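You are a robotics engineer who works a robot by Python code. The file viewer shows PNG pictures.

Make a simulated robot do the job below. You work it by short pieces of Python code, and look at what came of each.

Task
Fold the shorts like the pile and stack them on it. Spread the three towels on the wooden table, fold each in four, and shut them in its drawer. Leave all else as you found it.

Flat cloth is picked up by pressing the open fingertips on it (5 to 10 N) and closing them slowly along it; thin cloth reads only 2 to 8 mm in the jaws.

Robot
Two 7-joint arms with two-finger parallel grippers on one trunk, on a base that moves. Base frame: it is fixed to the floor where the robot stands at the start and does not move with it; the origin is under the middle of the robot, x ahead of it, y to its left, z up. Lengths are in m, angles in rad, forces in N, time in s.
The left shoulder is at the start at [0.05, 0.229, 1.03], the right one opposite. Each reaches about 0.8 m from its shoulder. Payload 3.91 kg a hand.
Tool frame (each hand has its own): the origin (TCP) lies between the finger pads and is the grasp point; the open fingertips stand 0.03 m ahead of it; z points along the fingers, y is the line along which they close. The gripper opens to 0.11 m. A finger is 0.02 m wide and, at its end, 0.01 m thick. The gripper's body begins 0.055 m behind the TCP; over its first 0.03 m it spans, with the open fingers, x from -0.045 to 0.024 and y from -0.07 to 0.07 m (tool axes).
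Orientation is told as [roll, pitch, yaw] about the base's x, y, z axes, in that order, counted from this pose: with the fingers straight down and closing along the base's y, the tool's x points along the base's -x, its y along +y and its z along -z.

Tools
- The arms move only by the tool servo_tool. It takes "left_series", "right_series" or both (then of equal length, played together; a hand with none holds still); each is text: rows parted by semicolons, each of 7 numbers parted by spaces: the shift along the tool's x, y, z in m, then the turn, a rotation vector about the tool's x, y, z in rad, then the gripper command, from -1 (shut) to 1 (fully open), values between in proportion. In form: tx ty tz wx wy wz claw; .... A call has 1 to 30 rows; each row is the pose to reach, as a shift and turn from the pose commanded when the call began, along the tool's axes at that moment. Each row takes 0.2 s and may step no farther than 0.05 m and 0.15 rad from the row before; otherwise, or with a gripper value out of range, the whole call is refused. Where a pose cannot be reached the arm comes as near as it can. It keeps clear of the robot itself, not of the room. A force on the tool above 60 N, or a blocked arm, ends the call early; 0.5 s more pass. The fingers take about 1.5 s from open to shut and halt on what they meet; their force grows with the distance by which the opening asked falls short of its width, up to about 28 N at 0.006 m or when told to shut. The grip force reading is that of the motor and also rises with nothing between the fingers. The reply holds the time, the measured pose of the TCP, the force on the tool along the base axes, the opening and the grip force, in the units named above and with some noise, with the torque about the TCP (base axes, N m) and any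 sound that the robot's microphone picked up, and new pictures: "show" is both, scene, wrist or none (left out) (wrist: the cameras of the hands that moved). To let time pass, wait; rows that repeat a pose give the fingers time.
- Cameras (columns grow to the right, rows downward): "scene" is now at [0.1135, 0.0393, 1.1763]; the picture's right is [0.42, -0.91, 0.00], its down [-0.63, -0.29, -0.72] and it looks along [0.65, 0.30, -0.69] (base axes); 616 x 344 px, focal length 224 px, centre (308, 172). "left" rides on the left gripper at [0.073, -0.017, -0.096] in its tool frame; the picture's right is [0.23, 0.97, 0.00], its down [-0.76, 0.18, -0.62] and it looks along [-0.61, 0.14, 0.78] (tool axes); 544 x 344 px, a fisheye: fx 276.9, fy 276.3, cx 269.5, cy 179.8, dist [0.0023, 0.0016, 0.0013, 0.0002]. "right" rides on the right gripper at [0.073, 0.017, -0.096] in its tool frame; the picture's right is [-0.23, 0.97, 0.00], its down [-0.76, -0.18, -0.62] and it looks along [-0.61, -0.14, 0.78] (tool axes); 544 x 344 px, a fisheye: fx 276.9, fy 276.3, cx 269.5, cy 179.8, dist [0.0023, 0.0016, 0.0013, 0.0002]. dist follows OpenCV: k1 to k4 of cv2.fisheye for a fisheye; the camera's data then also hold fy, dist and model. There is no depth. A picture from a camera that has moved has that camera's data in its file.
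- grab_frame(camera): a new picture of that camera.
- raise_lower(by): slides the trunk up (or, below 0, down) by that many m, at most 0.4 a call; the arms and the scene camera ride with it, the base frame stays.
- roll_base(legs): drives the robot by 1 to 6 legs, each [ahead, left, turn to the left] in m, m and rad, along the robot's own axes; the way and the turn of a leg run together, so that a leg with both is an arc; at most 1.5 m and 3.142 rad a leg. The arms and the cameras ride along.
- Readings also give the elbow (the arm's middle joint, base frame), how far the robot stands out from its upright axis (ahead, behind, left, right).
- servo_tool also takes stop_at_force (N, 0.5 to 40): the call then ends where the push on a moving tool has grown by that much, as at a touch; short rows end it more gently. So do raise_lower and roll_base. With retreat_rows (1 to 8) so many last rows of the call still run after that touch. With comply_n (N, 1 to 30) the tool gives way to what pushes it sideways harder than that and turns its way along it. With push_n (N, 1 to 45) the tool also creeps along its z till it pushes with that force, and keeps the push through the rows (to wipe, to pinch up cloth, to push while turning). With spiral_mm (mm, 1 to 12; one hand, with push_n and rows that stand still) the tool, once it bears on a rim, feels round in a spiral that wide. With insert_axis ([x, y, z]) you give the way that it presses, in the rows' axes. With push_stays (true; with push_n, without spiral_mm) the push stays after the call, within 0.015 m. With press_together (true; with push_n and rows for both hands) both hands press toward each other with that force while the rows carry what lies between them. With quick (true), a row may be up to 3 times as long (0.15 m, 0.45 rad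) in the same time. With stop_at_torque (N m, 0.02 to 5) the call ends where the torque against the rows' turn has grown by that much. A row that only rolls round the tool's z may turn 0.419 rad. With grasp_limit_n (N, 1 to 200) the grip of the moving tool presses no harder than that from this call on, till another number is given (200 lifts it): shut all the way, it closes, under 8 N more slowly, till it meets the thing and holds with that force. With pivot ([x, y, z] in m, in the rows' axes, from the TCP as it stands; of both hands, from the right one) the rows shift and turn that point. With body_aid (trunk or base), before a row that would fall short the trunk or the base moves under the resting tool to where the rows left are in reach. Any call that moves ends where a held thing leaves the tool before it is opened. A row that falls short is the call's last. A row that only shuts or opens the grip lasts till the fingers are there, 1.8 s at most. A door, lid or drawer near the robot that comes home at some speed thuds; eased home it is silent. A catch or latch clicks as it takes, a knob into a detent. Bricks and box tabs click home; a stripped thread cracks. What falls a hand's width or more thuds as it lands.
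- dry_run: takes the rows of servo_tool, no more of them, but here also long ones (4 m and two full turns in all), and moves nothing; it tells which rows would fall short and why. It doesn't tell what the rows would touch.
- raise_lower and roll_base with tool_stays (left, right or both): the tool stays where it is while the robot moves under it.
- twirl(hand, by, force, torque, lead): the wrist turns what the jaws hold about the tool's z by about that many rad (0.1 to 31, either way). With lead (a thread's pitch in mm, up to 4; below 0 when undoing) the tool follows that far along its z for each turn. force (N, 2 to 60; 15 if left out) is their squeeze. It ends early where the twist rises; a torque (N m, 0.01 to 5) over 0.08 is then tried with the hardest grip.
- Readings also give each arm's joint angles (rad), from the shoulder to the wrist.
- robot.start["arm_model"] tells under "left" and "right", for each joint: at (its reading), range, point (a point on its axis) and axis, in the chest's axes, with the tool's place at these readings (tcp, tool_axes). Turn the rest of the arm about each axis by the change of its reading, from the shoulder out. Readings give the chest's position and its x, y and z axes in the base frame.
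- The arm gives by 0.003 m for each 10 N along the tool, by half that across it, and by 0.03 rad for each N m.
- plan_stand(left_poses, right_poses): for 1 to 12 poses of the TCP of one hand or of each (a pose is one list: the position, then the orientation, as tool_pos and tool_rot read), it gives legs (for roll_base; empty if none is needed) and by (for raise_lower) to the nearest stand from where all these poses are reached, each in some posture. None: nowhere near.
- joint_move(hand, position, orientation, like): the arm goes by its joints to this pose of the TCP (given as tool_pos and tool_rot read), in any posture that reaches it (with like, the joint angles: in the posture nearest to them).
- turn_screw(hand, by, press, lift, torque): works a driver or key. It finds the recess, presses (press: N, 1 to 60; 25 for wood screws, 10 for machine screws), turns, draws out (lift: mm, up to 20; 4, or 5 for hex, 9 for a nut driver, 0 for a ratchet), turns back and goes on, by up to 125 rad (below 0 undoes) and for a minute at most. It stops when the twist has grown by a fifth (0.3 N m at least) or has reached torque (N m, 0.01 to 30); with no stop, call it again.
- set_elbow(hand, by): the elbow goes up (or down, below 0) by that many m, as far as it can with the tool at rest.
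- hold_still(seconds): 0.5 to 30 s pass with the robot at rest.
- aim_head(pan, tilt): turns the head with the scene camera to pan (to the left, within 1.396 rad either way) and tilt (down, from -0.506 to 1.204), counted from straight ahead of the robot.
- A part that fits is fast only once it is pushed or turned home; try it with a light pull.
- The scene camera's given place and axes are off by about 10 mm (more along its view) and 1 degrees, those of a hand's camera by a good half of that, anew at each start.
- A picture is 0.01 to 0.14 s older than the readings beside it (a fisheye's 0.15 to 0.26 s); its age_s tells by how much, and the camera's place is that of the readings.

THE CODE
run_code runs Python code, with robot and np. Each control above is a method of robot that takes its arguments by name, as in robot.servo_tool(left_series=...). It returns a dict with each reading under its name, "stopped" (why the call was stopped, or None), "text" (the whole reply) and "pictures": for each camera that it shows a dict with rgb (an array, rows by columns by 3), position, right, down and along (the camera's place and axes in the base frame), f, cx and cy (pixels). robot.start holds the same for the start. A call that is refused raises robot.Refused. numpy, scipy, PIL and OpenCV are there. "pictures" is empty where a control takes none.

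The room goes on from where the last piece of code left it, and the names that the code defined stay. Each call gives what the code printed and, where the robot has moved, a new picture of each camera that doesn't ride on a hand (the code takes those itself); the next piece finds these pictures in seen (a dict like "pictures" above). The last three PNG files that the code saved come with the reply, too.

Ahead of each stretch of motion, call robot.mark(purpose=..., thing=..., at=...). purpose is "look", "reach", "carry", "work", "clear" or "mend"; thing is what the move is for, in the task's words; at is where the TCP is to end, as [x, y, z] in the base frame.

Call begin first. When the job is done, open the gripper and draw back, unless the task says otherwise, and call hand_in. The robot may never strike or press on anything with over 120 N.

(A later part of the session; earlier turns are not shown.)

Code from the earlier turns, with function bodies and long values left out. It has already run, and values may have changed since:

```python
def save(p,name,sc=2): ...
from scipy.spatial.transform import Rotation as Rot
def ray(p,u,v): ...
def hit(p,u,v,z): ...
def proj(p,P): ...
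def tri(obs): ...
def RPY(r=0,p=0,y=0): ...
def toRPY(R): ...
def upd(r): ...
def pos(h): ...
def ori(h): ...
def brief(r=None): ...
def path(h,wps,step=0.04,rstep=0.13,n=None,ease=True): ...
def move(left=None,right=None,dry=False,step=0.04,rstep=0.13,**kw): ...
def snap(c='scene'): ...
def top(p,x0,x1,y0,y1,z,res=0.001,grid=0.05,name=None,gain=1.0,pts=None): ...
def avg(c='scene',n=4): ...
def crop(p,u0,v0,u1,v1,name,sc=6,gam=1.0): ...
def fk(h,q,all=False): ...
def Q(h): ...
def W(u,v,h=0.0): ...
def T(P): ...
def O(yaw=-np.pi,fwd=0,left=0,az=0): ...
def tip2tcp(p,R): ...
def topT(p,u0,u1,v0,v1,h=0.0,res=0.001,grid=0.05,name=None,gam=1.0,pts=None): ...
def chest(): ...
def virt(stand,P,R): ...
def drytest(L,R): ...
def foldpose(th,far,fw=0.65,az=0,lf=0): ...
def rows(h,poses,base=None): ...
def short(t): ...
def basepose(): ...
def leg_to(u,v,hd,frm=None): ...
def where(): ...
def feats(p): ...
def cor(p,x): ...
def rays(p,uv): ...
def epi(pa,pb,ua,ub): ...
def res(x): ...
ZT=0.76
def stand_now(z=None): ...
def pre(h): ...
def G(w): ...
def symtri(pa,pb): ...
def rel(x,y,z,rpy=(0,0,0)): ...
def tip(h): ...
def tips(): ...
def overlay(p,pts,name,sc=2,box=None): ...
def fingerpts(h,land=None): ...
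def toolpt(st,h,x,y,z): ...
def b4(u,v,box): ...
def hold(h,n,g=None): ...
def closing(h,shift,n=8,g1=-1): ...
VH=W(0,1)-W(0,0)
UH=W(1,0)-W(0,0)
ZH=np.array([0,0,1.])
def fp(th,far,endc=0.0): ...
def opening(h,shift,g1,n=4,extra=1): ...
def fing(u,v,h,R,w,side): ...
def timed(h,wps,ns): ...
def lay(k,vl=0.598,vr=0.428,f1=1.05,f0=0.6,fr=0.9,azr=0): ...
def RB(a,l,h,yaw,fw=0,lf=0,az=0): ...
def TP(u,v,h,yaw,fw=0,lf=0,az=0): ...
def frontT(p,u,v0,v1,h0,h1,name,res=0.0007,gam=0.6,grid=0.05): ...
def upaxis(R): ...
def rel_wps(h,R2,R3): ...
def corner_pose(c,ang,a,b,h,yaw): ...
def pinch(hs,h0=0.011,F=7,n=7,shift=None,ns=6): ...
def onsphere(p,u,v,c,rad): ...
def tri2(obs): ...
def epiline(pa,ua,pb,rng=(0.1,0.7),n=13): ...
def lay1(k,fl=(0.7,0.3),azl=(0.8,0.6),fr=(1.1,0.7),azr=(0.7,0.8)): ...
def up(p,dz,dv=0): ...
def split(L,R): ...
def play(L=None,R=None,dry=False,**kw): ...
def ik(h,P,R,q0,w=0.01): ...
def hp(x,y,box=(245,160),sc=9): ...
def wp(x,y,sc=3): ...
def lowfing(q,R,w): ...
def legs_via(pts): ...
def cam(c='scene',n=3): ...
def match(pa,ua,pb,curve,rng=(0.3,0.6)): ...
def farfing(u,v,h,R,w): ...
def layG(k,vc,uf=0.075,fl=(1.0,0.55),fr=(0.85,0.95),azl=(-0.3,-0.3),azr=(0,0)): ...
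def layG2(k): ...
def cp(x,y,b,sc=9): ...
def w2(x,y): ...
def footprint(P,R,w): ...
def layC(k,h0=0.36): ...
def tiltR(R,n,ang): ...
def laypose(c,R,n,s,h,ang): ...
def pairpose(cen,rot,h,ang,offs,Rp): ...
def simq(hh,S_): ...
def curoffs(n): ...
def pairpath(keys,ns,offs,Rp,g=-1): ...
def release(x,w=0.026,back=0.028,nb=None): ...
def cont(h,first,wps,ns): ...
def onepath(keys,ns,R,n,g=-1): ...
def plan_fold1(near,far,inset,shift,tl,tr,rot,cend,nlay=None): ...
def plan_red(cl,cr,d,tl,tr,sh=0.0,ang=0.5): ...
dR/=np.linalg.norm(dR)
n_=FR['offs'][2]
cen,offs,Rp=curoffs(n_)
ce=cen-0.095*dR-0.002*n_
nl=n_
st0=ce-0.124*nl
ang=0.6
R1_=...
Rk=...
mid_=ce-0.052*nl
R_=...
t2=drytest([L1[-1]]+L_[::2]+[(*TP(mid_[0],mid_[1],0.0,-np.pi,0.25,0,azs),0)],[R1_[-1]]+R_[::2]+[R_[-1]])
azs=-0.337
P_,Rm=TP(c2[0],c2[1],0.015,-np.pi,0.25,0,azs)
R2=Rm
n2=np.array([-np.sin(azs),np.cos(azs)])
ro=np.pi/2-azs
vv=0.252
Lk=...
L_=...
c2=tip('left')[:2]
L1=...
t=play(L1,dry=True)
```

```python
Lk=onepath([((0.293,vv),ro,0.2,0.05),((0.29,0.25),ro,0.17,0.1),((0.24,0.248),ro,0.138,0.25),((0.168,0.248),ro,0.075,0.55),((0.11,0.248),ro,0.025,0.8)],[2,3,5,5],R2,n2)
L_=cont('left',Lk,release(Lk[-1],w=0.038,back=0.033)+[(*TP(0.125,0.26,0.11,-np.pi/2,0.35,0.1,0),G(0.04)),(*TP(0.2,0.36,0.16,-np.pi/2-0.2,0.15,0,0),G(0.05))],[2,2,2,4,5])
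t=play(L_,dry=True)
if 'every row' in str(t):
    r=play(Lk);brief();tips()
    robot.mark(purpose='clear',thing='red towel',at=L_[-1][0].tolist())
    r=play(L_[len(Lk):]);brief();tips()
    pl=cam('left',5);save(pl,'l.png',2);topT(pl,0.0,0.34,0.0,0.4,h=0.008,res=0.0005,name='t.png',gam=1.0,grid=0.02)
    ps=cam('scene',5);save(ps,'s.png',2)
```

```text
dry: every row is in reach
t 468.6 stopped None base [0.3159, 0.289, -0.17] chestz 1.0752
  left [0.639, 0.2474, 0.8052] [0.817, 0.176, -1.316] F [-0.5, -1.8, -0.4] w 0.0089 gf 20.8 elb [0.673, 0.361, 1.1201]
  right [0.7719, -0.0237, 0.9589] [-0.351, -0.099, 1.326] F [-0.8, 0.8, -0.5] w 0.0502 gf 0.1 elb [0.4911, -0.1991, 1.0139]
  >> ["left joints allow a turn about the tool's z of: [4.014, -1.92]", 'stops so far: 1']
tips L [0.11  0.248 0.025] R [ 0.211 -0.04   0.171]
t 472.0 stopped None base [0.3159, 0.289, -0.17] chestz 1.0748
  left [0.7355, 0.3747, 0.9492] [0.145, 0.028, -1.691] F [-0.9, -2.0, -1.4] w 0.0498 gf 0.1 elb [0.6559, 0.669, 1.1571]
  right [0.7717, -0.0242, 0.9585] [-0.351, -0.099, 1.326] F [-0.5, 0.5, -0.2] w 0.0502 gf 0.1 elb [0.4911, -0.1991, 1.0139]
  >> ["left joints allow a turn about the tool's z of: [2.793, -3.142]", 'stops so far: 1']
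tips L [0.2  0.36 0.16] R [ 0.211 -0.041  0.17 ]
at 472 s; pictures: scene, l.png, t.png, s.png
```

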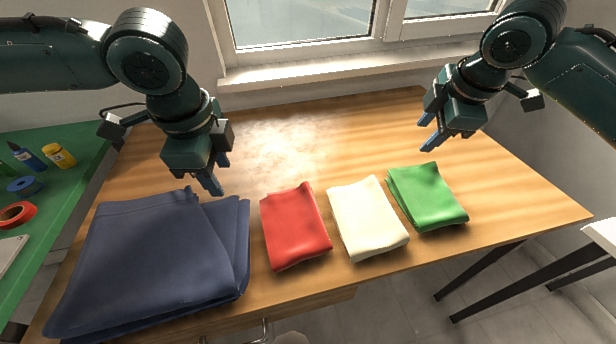

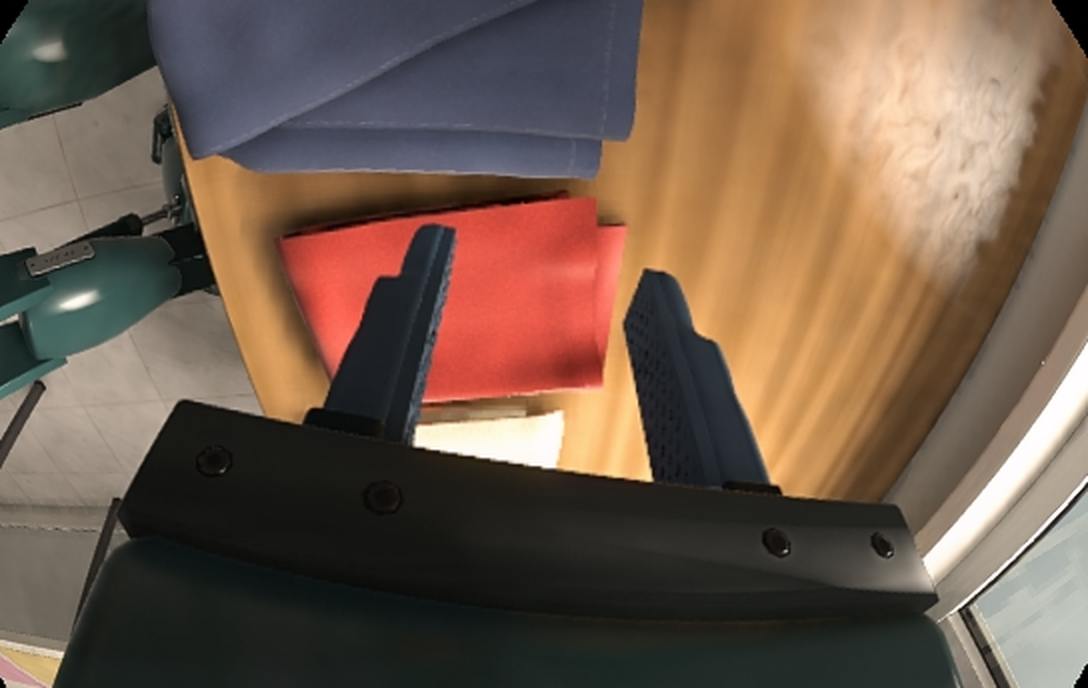

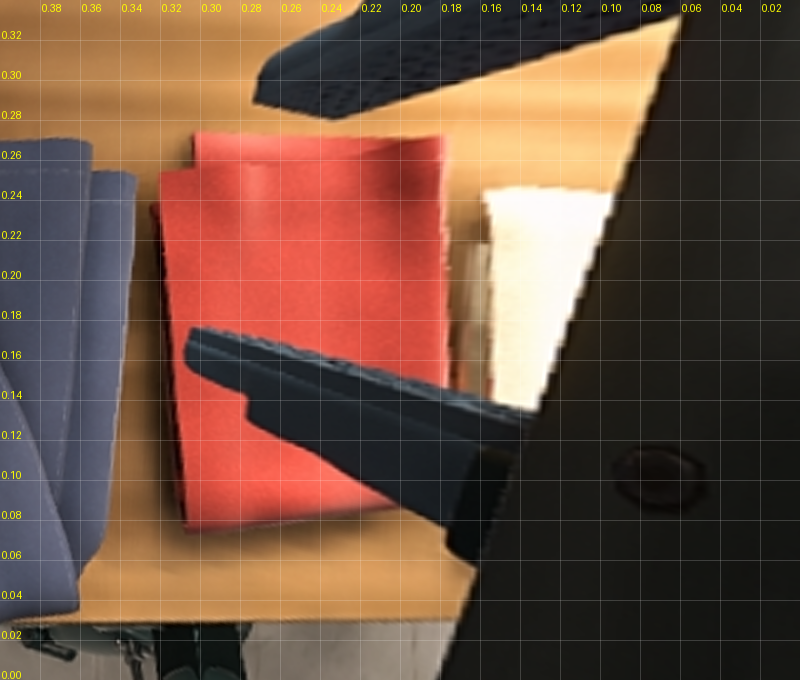

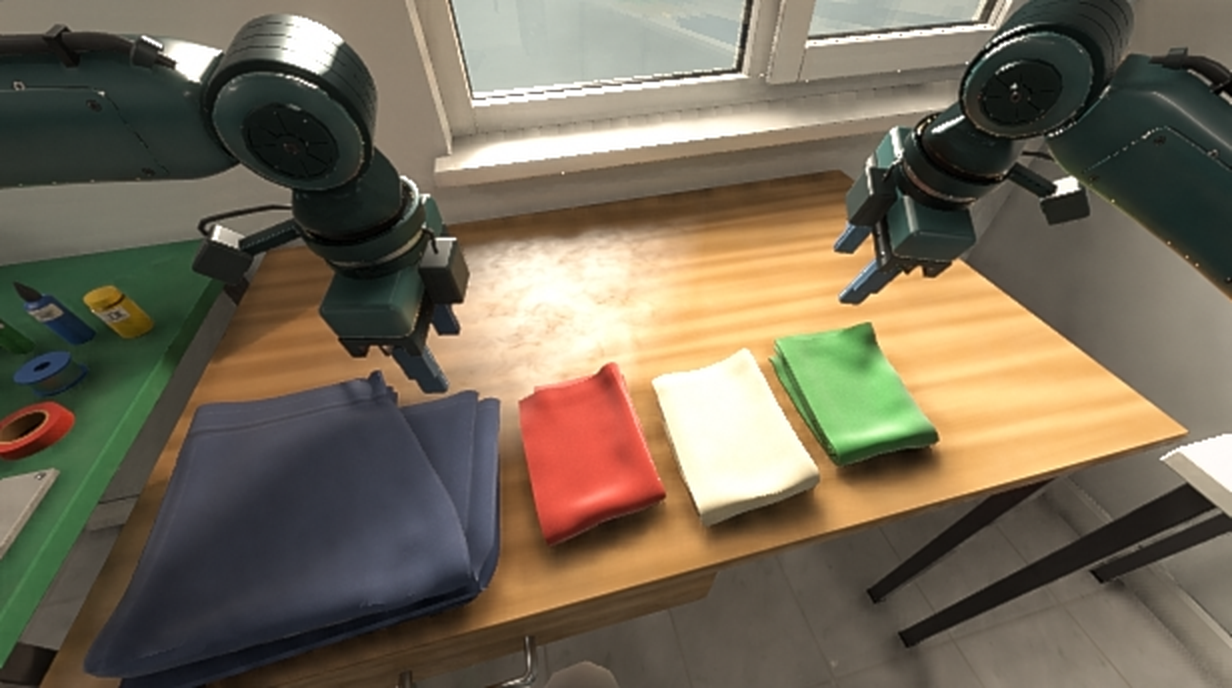

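```python
PSnear=ps;PLnear=pl
robot.mark(purpose='reach',thing='drawer handle',at=W(-0.04,0.39,-0.06).tolist())
lg=[leg_to(-0.55,0.18,0.0)];print(lg)
r=upd(robot.roll_base(legs=lg));where();print(r['stopped']);tips()
ps=cam('scene',6);save(ps,'s.png',2)
pr=cam('right',5);save(pr,'r.png',2)
pl=cam('left',5);save(pl,'l.png',2)
```

```text
[[-0.3016709019804096, -0.1692532396387405, 0.25083957513346206]]
stand u,v,hd,z -0.551 0.181 0.007 1.0746 odo [0.0081, 0.1365, 0.086]
None
tips L [-0.148  0.339  0.159] R [-0.035 -0.046  0.17 ]
at 474 s; pictures: scene, s.png, r.png, l.png
```

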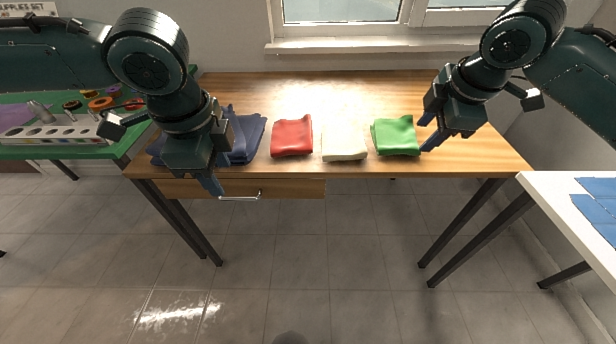

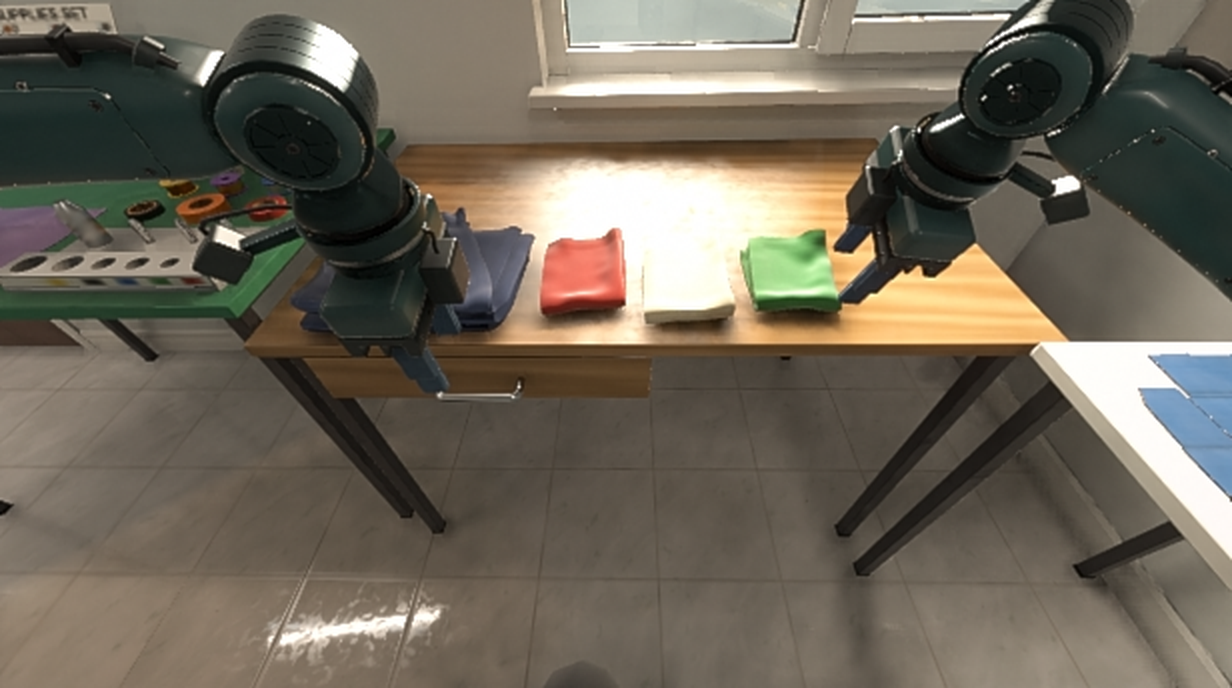

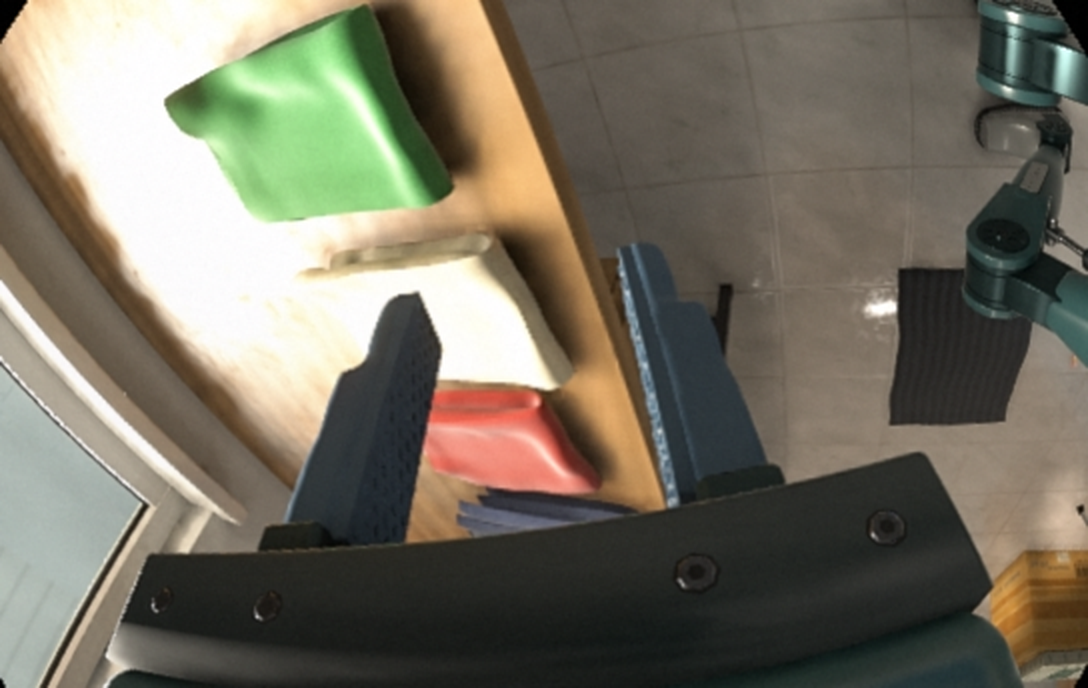

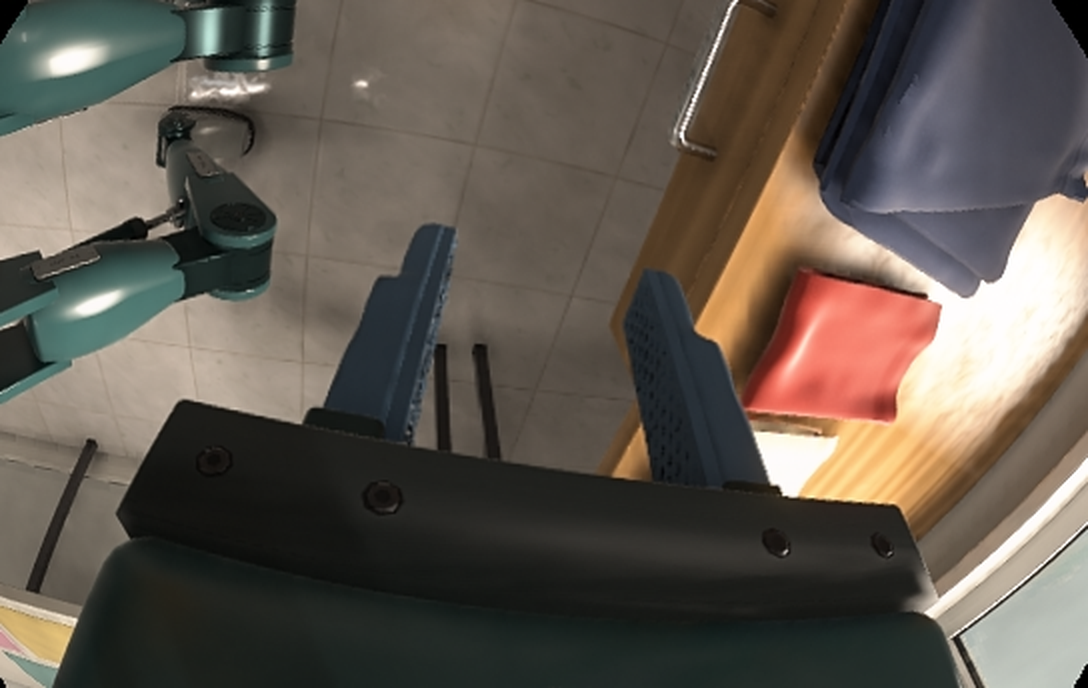

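```python
crop(ps,205,170,335,210,'c.png',9,0.7);crop(pl,290,0,420,190,'c2.png',5,0.7);crop(PSnear,180,275,380,344,'c3.png',6,0.7)
print('post R',tri2([(ps,260,190.5),(pl,356.5,77.5)]),tri2([(ps,260,190.5),(PSnear,264.5,319.5)]))
print('bend R',tri2([(ps,257.5,198),(pl,339,69)]),tri2([(ps,257.5,198),(PSnear,264,339.5)]))
print('bend L',tri2([(ps,219.5,198),(pl,367,0)]))
print('front BR',tri2([(ps,324.5,198.5),(pl,305,163)]),tri2([(ps,324.5,198.5),(PSnear,353.5,299)]))
```

```text
post R (array([ 0.025,  0.343, -0.082]), [[0.1, -0.2], [-0.3, -0.3]]) (array([ 0.024,  0.343, -0.082]), [[0.1, -0.0], [-0.2, 0.1]])
bend R (array([-0.006,  0.346, -0.081]), [[-0.2, 0.3], [0.5, 0.5]]) (array([-0.009,  0.345, -0.076]), [[-0.4, 0.1], [0.5, -0.3]])
bend L (array([-0.012,  0.456, -0.072]), [[0.1, -0.2], [-0.3, -0.4]])
front BR (array([ 0.032,  0.143, -0.134]), [[-0.2, 0.6], [0.7, 0.7]]) (array([ 0.025,  0.143, -0.122]), [[-0.2, 0.1], [0.2, -0.2]])
at 474 s; pictures: c.png, c2.png, c3.png
```

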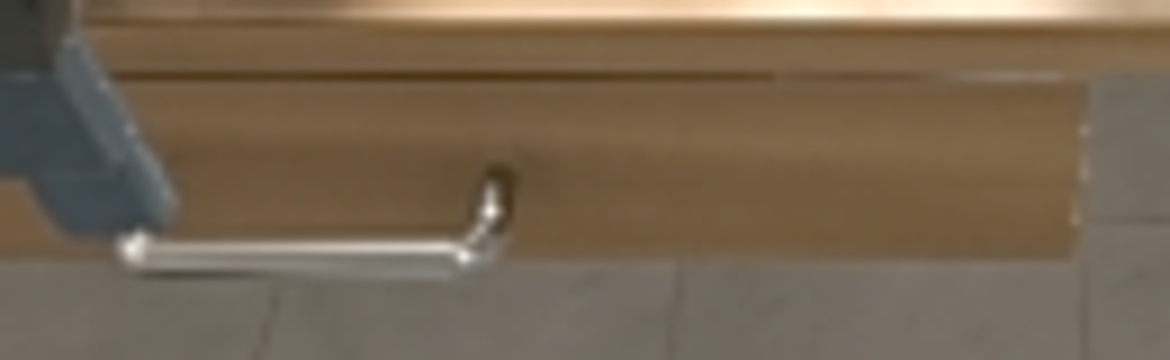

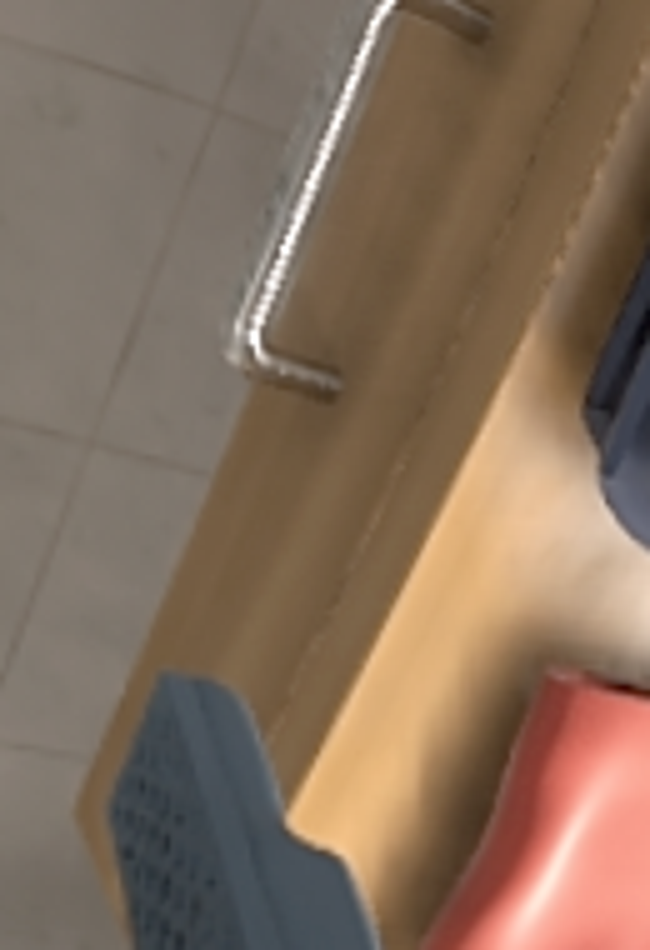

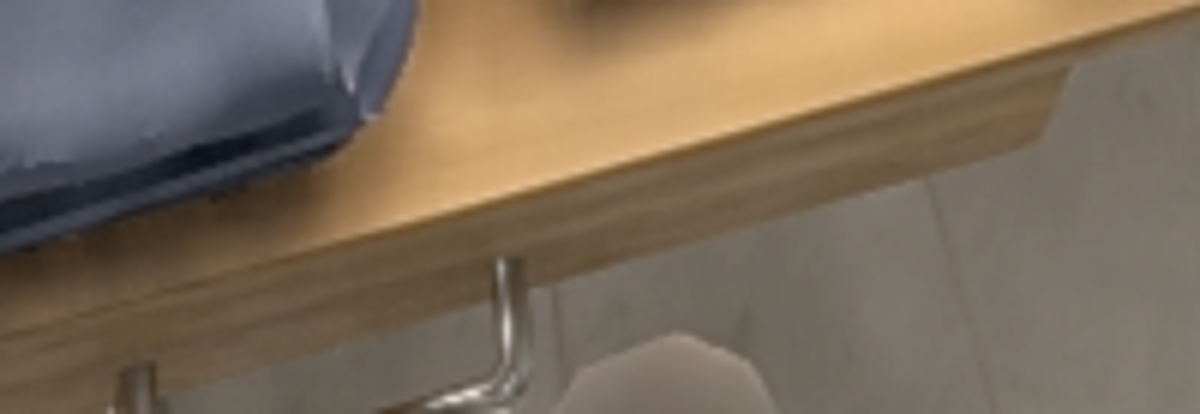

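```python
def Rh(fw,lean):
    R=O(-np.pi/2,fw);Ra=R@Rot.from_rotvec([0,lean,0]).as_matrix()
    if Ra[:,2]@VH>0: Ra=R@Rot.from_rotvec([0,-lean,0]).as_matrix()
    return Ra
BAR=np.array([-0.009,0.402,-0.079])
def hpose(D,R,depth=0.015,bar=None): return tip2tcp(W(*((BAR if bar is None else bar)-[D,0,0]))+depth*R[:,2],R),R
for fw,ln in[(1.1,0.0),(1.1,0.3),(1.1,0.5),(0.9,0.4)]:
    R=Rh(fw,ln);S_=[(*hpose(0,R,-0.06),0),(*hpose(0,R),0)]+[(*hpose(D,R),0) for D in(0.1,0.2,0.25,0.28,0.3)]+[(*hpose(0.28,R,-0.025),0)]
    print(fw,ln,short(drytest(S_,None)));print(simq('left',S_)[-3:])
```

```text
1.1 0.0 left hand would fall short: row 6 (row 6: the arm would meet the robot's body; short by 0.028 m and 0.0 rad; another posture of the arm reaches the la
[(0.0, [0.84, 0.86, -2.43, 2.24, -0.83, -1.74, 0.61]), (0.0, [0.79, 0.85, -2.45, 2.24, -0.87, -1.79, 0.61]), (0.0, [0.78, 0.86, -2.49, 2.31, -0.92, -1.85, 0.57])]
1.1 0.3 every row is in reach
[(0.0, [0.68, 1.18, -2.2, 2.2, -1.18, -1.18, 0.68]), (0.0, [0.64, 1.18, -2.23, 2.21, -1.23, -1.23, 0.68]), (0.0, [0.64, 1.26, -2.26, 2.27, -1.3, -1.22, 0.69])]
1.1 0.5 every row is in reach
[(0.0, [1.02, 1.16, -2.56, 2.14, -1.37, -1.09, 0.94]), (0.0, [0.96, 1.17, -2.56, 2.15, -1.4, -1.13, 0.93]), (0.0, [0.97, 1.31, -2.57, 2.19, -1.51, -1.05, 0.96])]
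0.9 0.4 every row is in reach
[(0.0, [-0.01, 1.35, -1.3, 2.27, -1.02, -0.67, 0.55]), (0.0, [-0.06, 1.36, -1.33, 2.29, -1.1, -0.72, 0.59]), (0.0, [-0.08, 1.47, -1.34, 2.36, -1.17, -0.73, 0.67])]
at 474 s; pictures: scene
```

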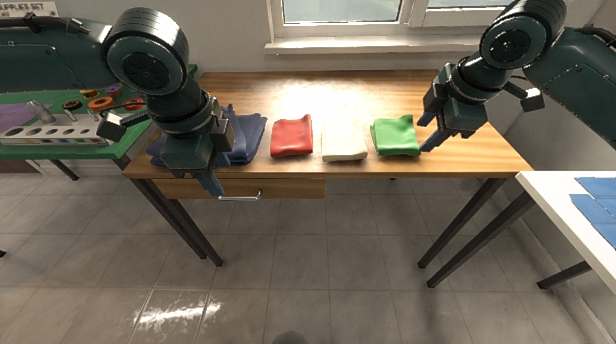

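```python
RH=Rh(1.05,0.35)
Lw=[(*hpose(0,RH,-0.04),G(0.034))]
t=move(Lw,dry=True)
if 'every row' in str(t):
    r=move(Lw);brief();tips()
    PLh0=pl;pl=cam('left',4);ps=cam('scene',3)
    pts_=[(W(-0.009,v_,-0.079),(255,0,0)) for v_ in np.linspace(0.345,0.46,9)]+[(W(0.025,0.343,-0.082),(0,255,0)),(W(0.025,0.461,-0.082),(0,255,0))]
    overlay(pl,pts_,'l.png',2)
```

```text
dry: every row is in reach
t 476.7 stopped None base [0.0021, 0.1375, 0.085] chestz 1.0744
  left [0.4686, 0.4189, 0.7137] [1.072, -0.167, -1.8] F [-0.5, -1.8, -0.3] w 0.0343 gf 0.1 elb [0.1361, 0.6461, 0.9771]
  right [0.5272, -0.0519, 0.9587] [-0.351, -0.1, 1.584] F [-0.8, 0.4, -0.1] w 0.0502 gf 0.1 elb [0.3001, -0.2921, 1.0138]
  >> ["left joints allow a turn about the tool's z of: [4.014, -5.236]", 'stops so far: 1']
tips L [-0.043  0.415 -0.06 ] R [-0.035 -0.046  0.171]
at 477 s; pictures: scene, l.png
```

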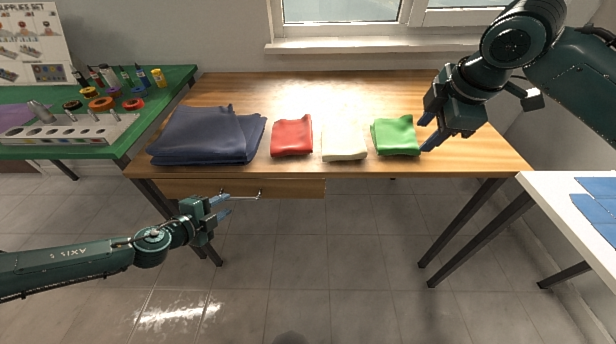

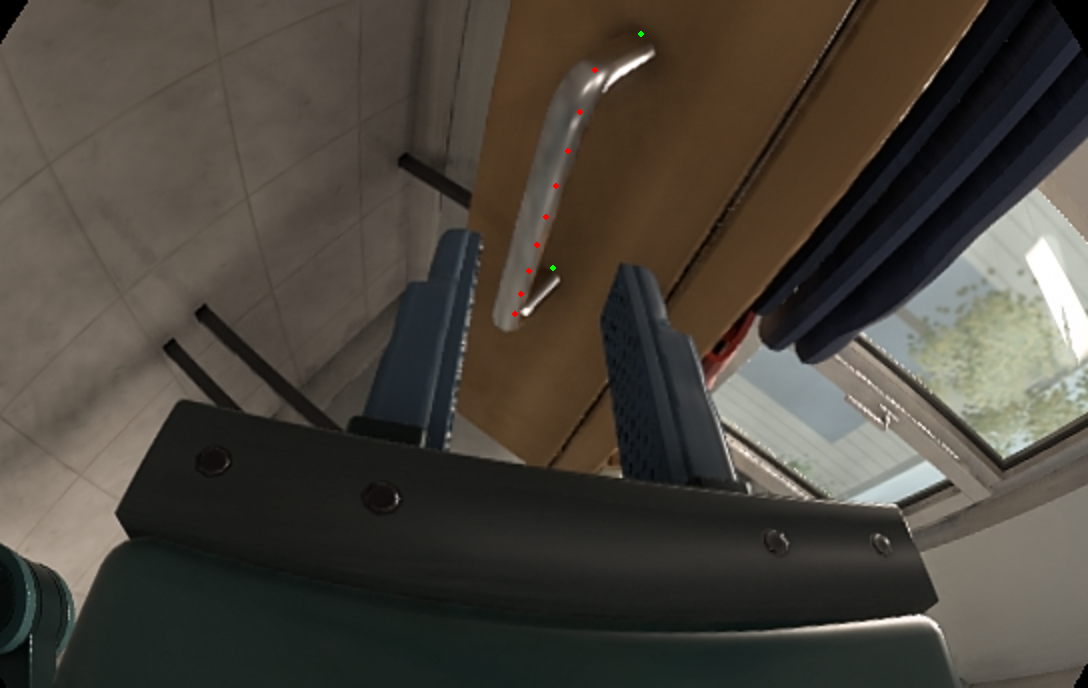

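```python
BAR=np.array([-0.010,0.401,-0.082])
r=move([(*hpose(0,RH,-0.015),G(0.034)),(*hpose(0,RH,0.015),G(0.032))],step=0.02);brief()
r=play(closing('left',[0,0,0],3),None);brief();tips()
pl=cam('left',1);save(pl,'l.png',2)
if 0.006<r['left_grip_width']<0.016 and not r['stopped']:
    p0=pos('left');R_=ori('left')
    ds=np.cumsum([0.004,0.008,0.014,0.02,0.025,0.026,0.026,0.026,0.026,0.026,0.024,0.02,0.015,0.01,0.006,0.004])
    L_=[(p0-d*UH,R_,-1) for d in ds];print(ds[-1])
    robot.mark(purpose='work',thing='drawer (open)',at=L_[-1][0].tolist())
    r=play(L_,None,comply_n=6,stop_at_force=25);brief();tips();print(r['text'][:600])
    ps=cam('scene',4);save(ps,'s.png',2)
```

```text
t 478.6 stopped None base [0.0021, 0.1375, 0.085] chestz 1.0738
  left [0.5155, 0.4043, 0.6852] [1.08, -0.171, -1.798] F [-0.3, -1.7, -0.3] w 0.0323 gf 0.1 elb [0.1728, 0.6182, 0.95]
  right [0.5272, -0.0519, 0.9588] [-0.351, -0.1, 1.584] F [-0.8, 0.6, -0.2] w 0.0502 gf 0.1 elb [0.3009, -0.292, 1.0141]
  >> ["left joints allow a turn about the tool's z of: [4.189, -5.236]", 'stops so far: 1']
t 480.4 stopped None base [0.0021, 0.1375, 0.085] chestz 1.0738
  left [0.5159, 0.4044, 0.6857] [1.082, -0.171, -1.798] F [-0.4, -1.9, 0.0] w 0.0116 gf 28.2 elb [0.1728, 0.6182, 0.95]
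  right [0.5272, -0.0519, 0.9587] [-0.351, -0.1, 1.584] F [-0.9, 0.7, -0.4] w 0.0502 gf 0.0 elb [0.3009, -0.292, 1.0141]
  >> ["left joints allow a turn about the tool's z of: [4.189, -5.236]", 'stops so far: 1']
tips L [ 0.004  0.397 -0.088] R [-0.035 -0.046  0.171]
0.27999999999999997
t 492.1 stopped None base [0.0021, 0.1375, 0.085] chestz 1.0738
  left [0.2365, 0.3806, 0.6872] [1.086, -0.176, -1.795] F [2.6, -1.9, 2.8] w 0.0116 gf 27.9 elb [0.044, 0.661, 0.969]
  right [0.5271, -0.0521, 0.9587] [-0.351, -0.1, 1.584] F [-0.7, 0.5, -0.3] w 0.0502 gf 0.0 elb [0.3009, -0.292, 1.0141]
  >> ["left joints allow a turn about the tool's z of: [3.665, -2.094]", 'stops so far: 1']
tips L [-0.277  0.395 -0.087] R [-0.035 -0.047  0.171]
t: 492.1
left_tool_pos: [0.2365, 0.3806, 0.6872]
left_tool_rot: [1.086, -0.176, -1.795]
left_force: [2.6, -1.9, 2.8]
left_moment: [0.02, -0.1, 0.04]
left_grip_width: 0.0116
left_finger_force: 27.9
left_joint angles: [0.354, 1.271, -1.794, 2.213, -1.22, -0.956, 0.672]
left_elbow: [0.044, 0.661, 0.969]
right_tool_pos: [0.5271, -0.0521, 0.9587]
right_tool_rot: [-0.351, -0.1, 1.584]
right_force: [-0.7, 0.5, -0.3]
right_moment: [-0.13, -0.08, -0.09]
right_grip_width: 0.0502
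right_finger_force: 0.0
right_joint angles: [1.232, 0.853, -0.927, 1.876, 1.22, -1.719, -0.623]
right_elbow: [0.3009, -0.292,
at 492 s; pictures: scene, l.png, s.png
```

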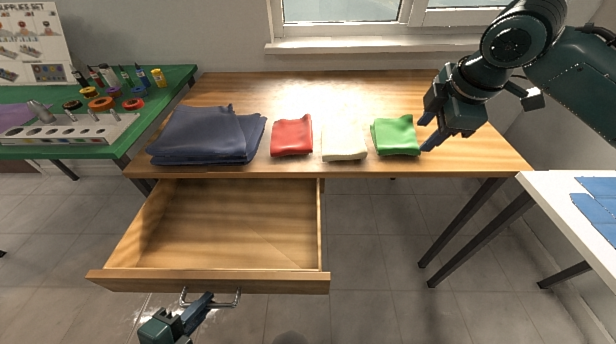

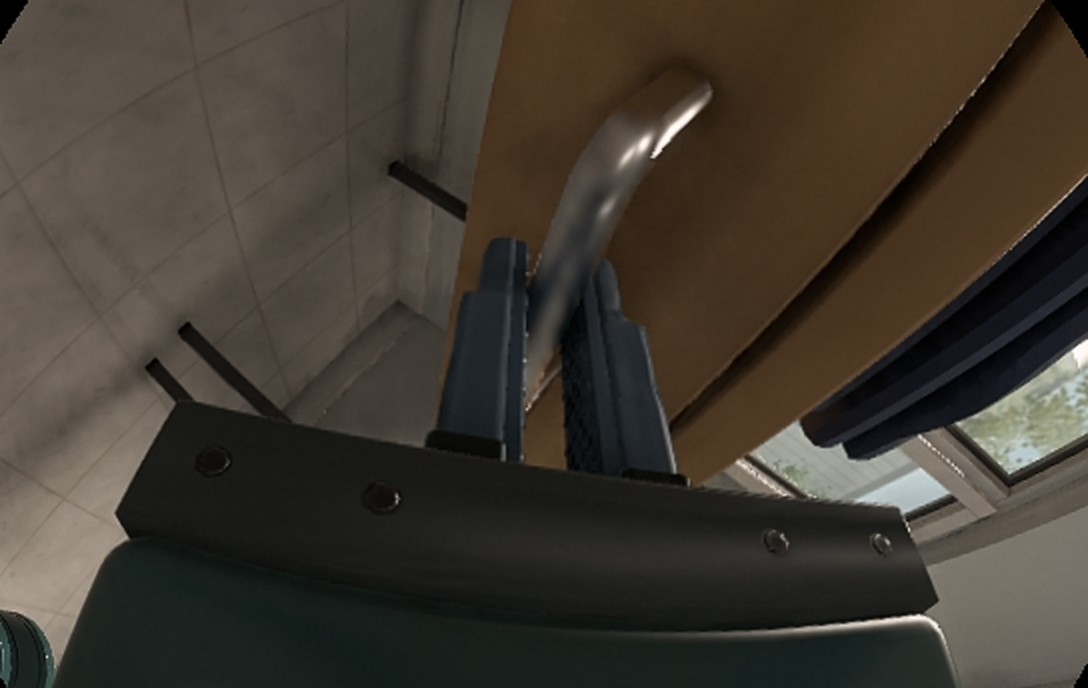

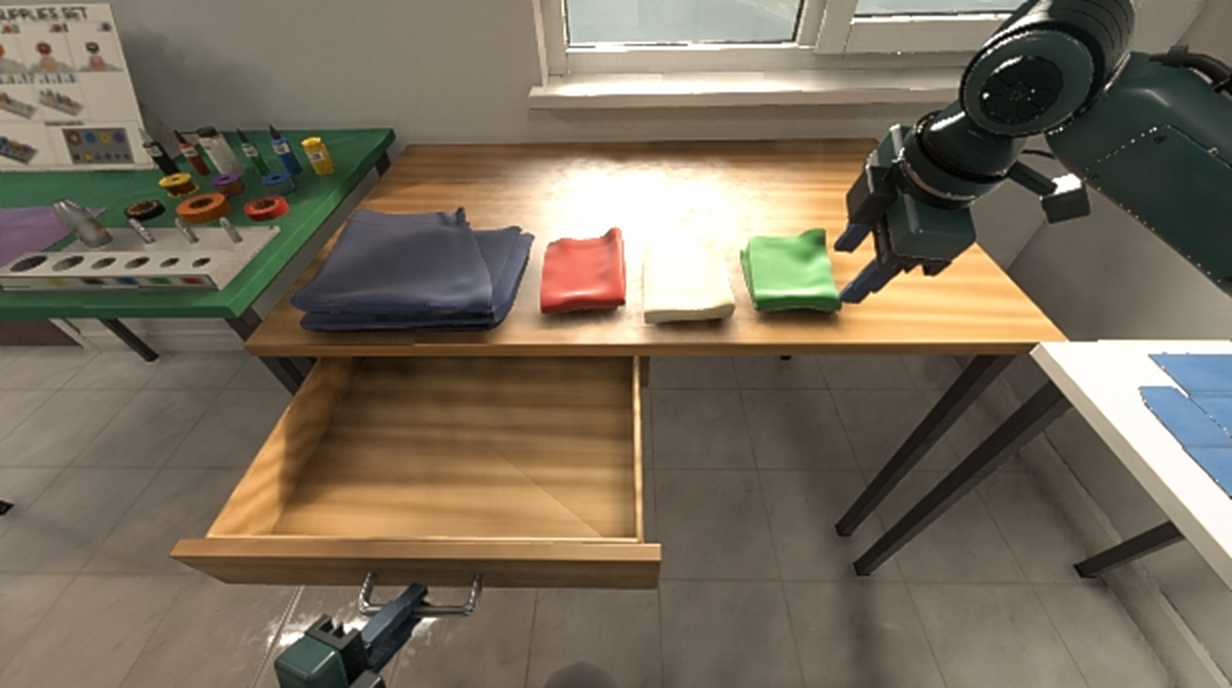

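```python
PSd=ps
for nm,x,y,hh in[('frontTL',172,556,-0.032),('frontTR',660,561,-0.032),('front inner top',400,540,-0.032),('Lwall in',212,537,-0.04),('Lwall far',320,357,-0.04),('Rwall in',636,537,-0.04),('Rwall out',643,537,-0.04)]:
    print(nm,T(hit(ps,x/2-.25,y/2-.25,ZT+hh)))
for hh in(-0.11,-0.12,-0.13): print(hh,T(hit(ps,136,267.5,ZT+hh)),T(hit(ps,180,178.5,ZT+hh)),T(hit(ps,316,200,ZT+hh)))
topT(ps,-0.35,0.35,-0.2,0.72,h=0.015,res=0.0009,name='t.png',gam=1.0)
crop(ps,80,170,340,300,'c.png',5,0.8)
```

```text
frontTL [-0.255  0.657 -0.032]
frontTR [-0.252  0.143 -0.032]
front inner top [-0.235  0.42  -0.032]
Lwall in [-0.232  0.634 -0.04 ]
Lwall far [ 0.035  0.643 -0.04 ]
Rwall in [-0.225  0.167 -0.04 ]
Rwall out [-0.225  0.16  -0.04 ]
-0.11 [-0.204  0.623 -0.11 ] [ 0.097  0.638 -0.11 ] [ 0.009  0.17  -0.11 ]
-0.12 [-0.2    0.631 -0.12 ] [ 0.106  0.646 -0.12 ] [ 0.016  0.17  -0.12 ]
-0.13 [-0.196  0.639 -0.13 ] [ 0.115  0.654 -0.13 ] [ 0.024  0.169 -0.13 ]
at 492 s; pictures: t.png, c.png
```

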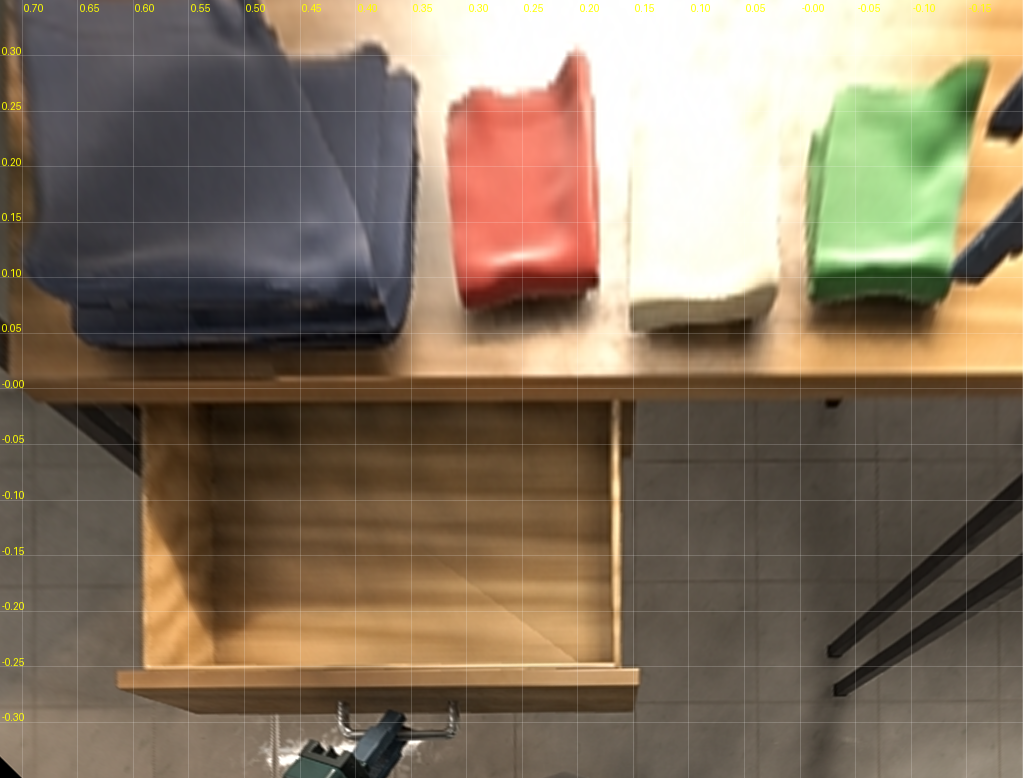

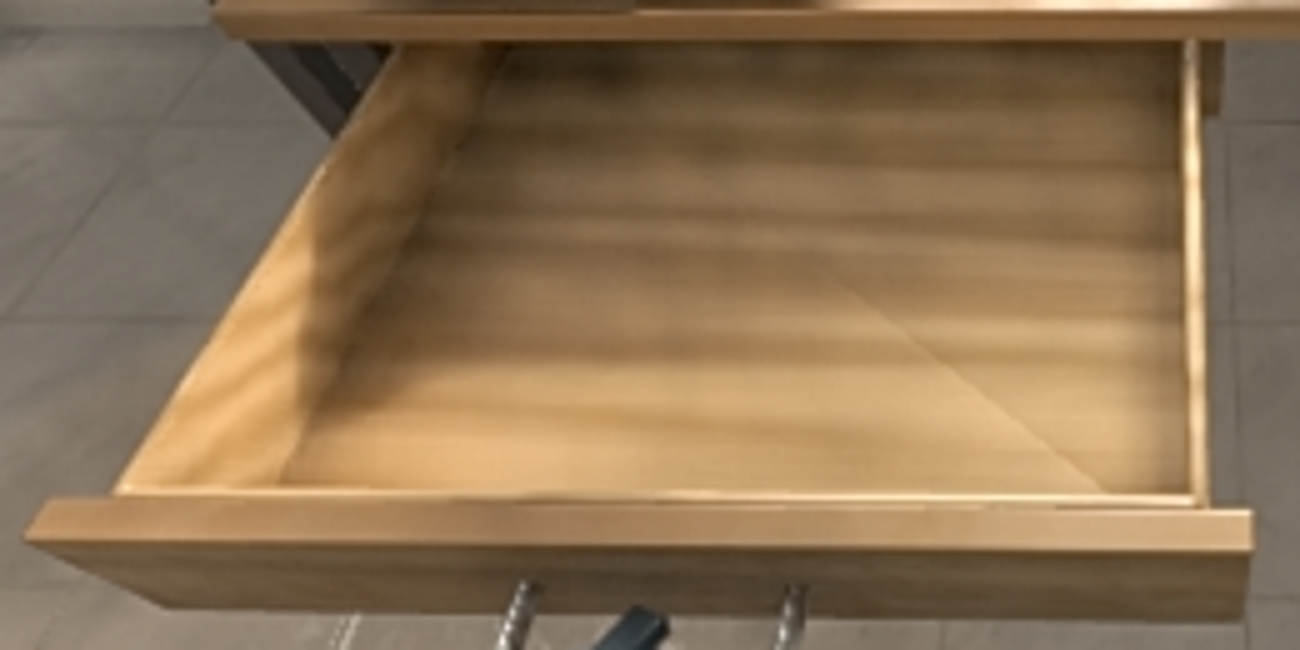

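```python
pH=pos('left');RH0=ori('left');zz=RH0[:,2]
RT=O(-np.pi,0.58,0,0)
Lw=[(pH,RH0,G(0.034)),(pH,RH0,G(0.034)),(pH-0.032*zz,RH0,G(0.034)),(tip2tcp(W(-0.295,0.45,-0.005),Rh(0.85,0.6)),Rh(0.85,0.6),G(0.04)),(*TP(-0.19,0.45,0.05,-1.9,0.6,-0.45,0),G(0.05)),(*TP(0.0,0.34,0.11,-2.6,0.55,-0.15,0),G(0.07)),(*TP(0.14,0.252,0.075,-np.pi,0.58,0,0),G(0.075))]
L_=timed('left',Lw,[2,2,2,4,4,6,6])
t=play(L_,dry=True)
print([ (round(float(T(x[0]+0.03*x[1][:,2])[0]),3),round(float(T(x[0]+0.03*x[1][:,2])[2]),3)) for x in L_])
def tr(v0,u0,v1,R): return [(tip2tcp(W(*p),R),R,0) for p in[(u0,v0,0.07),(u0+0.005,v0,0.004),(u0,v0,0.08),(-0.09,v1,0.06),(-0.09,v1,-0.115)]]
print('red',short(drytest([L_[-8]]+tr(0.252,0.168,0.55,RT),None)))
print('green',short(drytest(None,tr(-0.075,0.172,0.252,RT))))
print('cream',short(drytest(None,tr(0.092,0.155,0.40,RT))))
for st_ in[(-0.55,0.33,0,1.074),(-0.55,0.3,0.15,1.074)]:
    print(st_,short(drytest(None,[(*virt(st_,x[0],x[1]),0) for x in tr(0.092,0.155,0.40,RT)[3:]])))
```

```text
dry: left hand would fall short: row 23, 24, 25, 26, 27 (row 23: joint 1, 2 at its end (1 is at the shoulder); short by 0.031 m and 0.105 rad; another posture of the arm reaches the last pose; with body_aid the robot looks for a place from which the rows are in reach)
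[(-0.277, -0.087), (-0.277, -0.087), (-0.277, -0.087), (-0.277, -0.087), (-0.29, -0.082), (-0.303, -0.072), (-0.303, -0.059), (-0.301, -0.042), (-0.298, -0.023), (-0.295, -0.005), (-0.282, 0.01), (-0.255, 0.024), (-0.222, 0.038), (-0.19, 0.05), (-0.16, 0.063), (-0.127, 0.076), (-0.094, 0.089), (-0.06, 0.1), (-0.029, 0.107), (-0.0, 0.11), (0.026, 0.109), (0.052, 0.107), (0.076, 0.103), (0.099, 0.096), (0.12, 0.087), (0.14, 0.075)]
red every row is in reach
green every row is in reach
cream right hand would fall short: row 4, 5 (row 4: joint 2 at its end (1 is at the shoulder); short by 0.006 m and 0.0 rad; no clear posture reaches the la
(-0.55, 0.33, 0, 1.074) every row is in reach
(-0.55, 0.3, 0.15, 1.074) every row is in reach
at 492 s; pictures: scene
```

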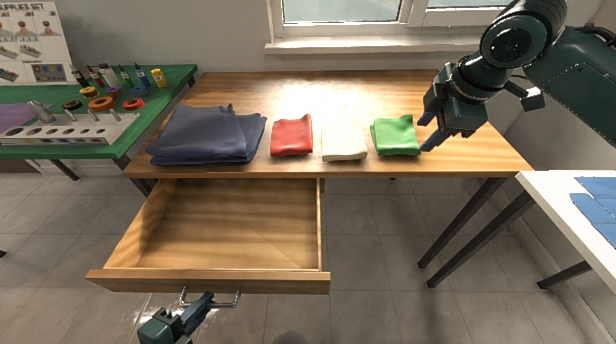

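```python
def rp(u,v,h,R): return tip2tcp(W(u,v,h),R),R
base_=[(pH,RH0,G(0.034)),(pH,RH0,G(0.034)),(pH-0.032*zz,RH0,G(0.034))];endL=(*TP(0.14,0.252,0.075,-np.pi,0.58,0,0),G(0.075))
var={}
var['a']=([(*rp(-0.295,0.42,-0.005,Rh(1.0,0.45)),G(0.04)),(*rp(-0.17,0.42,0.05,Rh(0.9,0.3)),G(0.05)),(*TP(0.0,0.34,0.1,-2.4,0.65,-0.1,0),G(0.07)),endL],[4,4,7,7])
var['b']=([(*rp(-0.295,0.41,-0.005,Rh(0.9,0.5)),G(0.04)),(*TP(-0.17,0.38,0.04,-2.1,0.65,-0.35,0),G(0.05)),(*TP(0.0,0.31,0.08,-2.8,0.55,-0.1,0),G(0.07)),endL],[4,5,6,5])
var['c']=([(*rp(-0.295,0.42,-0.005,Rh(1.1,0.5)),G(0.04)),(*rp(-0.15,0.42,0.06,Rh(1.1,0.25)),G(0.05)),(*TP(0.03,0.36,0.11,-2.2,0.85,0,0),G(0.07)),endL],[4,5,7,8])
for k_,(w_,ns_) in var.items():
    L_=timed('left',base_+w_,[2,2,2]+ns_);print(k_,len(L_),short(str(play(L_,dry=True))))
for v1,u1,fw_ in[(0.392,-0.085,0.58),(0.40,-0.085,0.5),(0.40,-0.085,0.45)]:
    Rc_=O(-np.pi,fw_);print(v1,fw_,short(drytest(None,[(*rp(*p,Rc_),0) for p in[(0.155,0.092,0.07),(0.16,0.092,0.0),(0.15,0.092,0.08),(u1,v1,0.04),(u1,v1,-0.115)]])))
```

```text
dry: left hand would fall short: row 12, 13, 14, 15, 16 (row 12: joint 4 at its end (1 is at the shoulder); short by 0.038 m and 0.052 rad; another posture of the arm reaches the last pose; with body_aid the robot looks for a place from which the rows are in reach)
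a 28 left hand would fall short: row 12, 13, 14, 15, 16 (row 12: joint 4 at its end (1 is at the shoulder); short by 0.038 m and 0.052 rad; another posture
dry: left hand would fall short: row 11, 12, 13, 14, 15, 16, 17, 18 (row 11: joint 4 at its end (1 is at the shoulder); short by 0.005 m and 0.017 rad; another posture of the arm reaches the last pose; with body_aid the robot looks for a place from which the rows are in reach)
b 26 left hand would fall short: row 11, 12, 13, 14, 15, 16, 17, 18 (row 11: joint 4 at its end (1 is at the shoulder); short by 0.005 m and 0.017 rad; ano
dry: every row is in reach
c 30 every row is in reach
0.392 0.58 right hand would fall short: row 5 (row 5: joint 2 at its end (1 is at the shoulder); short by 0.103 m and 0.0 rad; the last pose is in reach with the
0.4 0.5 right hand would fall short: row 4, 5 (row 4: joint 2 at its end (1 is at the shoulder); short by 0.011 m and 0.0 rad; no clear posture reaches the la
0.4 0.45 right hand would fall short: row 4, 5 (row 4: joint 2 at its end (1 is at the shoulder); short by 0.013 m and 0.0 rad; no clear posture reaches the la
at 492 s; pictures: scene
```

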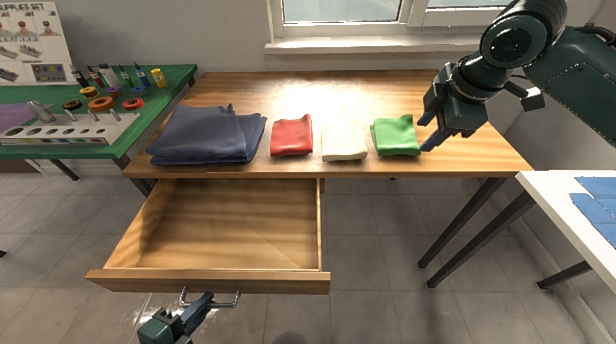

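```python
w_,ns_=var['c'];L_=timed('left',base_+w_,[2,2,2]+ns_)
robot.mark(purpose='clear',thing='drawer handle',at=L_[9][0].tolist())
r=play(L_[:6]);brief()
robot.mark(purpose='reach',thing='red towel',at=L_[-1][0].tolist())
r=play(L_[6:]);brief();tips()
pl=cam('left',4);save(pl,'l.png',2);topT(pl,0.02,0.32,0.1,0.4,h=0.014,res=0.0005,name='t.png',gam=1.0,grid=0.02)
```

```text
t 494.8 stopped None base [0.0021, 0.1375, 0.085] chestz 1.0738
  left [0.2099, 0.3906, 0.7009] [1.084, -0.178, -1.794] F [0.3, -0.2, 0.1] w 0.0337 gf 0.0 elb [0.031, 0.667, 0.9881]
  right [0.5272, -0.0519, 0.9587] [-0.351, -0.1, 1.584] F [-0.9, 0.5, -0.4] w 0.0502 gf 0.1 elb [0.3009, -0.292, 1.0141]
  >> ["left joints allow a turn about the tool's z of: [3.665, -2.269]", 'stops so far: 1']
t 500.3 stopped None base [0.0021, 0.1376, 0.085] chestz 1.0736
  left [0.6726, 0.2589, 0.8592] [-0.005, 0.578, -3.066] F [-0.5, -1.1, -1.6] w 0.0752 gf 0.1 elb [0.3369, 0.439, 1.0449]
  right [0.5272, -0.0519, 0.9587] [-0.351, -0.1, 1.584] F [-0.6, 0.5, -0.4] w 0.0502 gf 0.0 elb [0.3009, -0.292, 1.0141]
  >> ["left joints allow a turn about the tool's z of: [0.873, -5.934]", 'stops so far: 1']
tips L [0.14  0.25  0.074] R [-0.035 -0.046  0.171]
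at 500 s; pictures: scene, l.png, t.png
```

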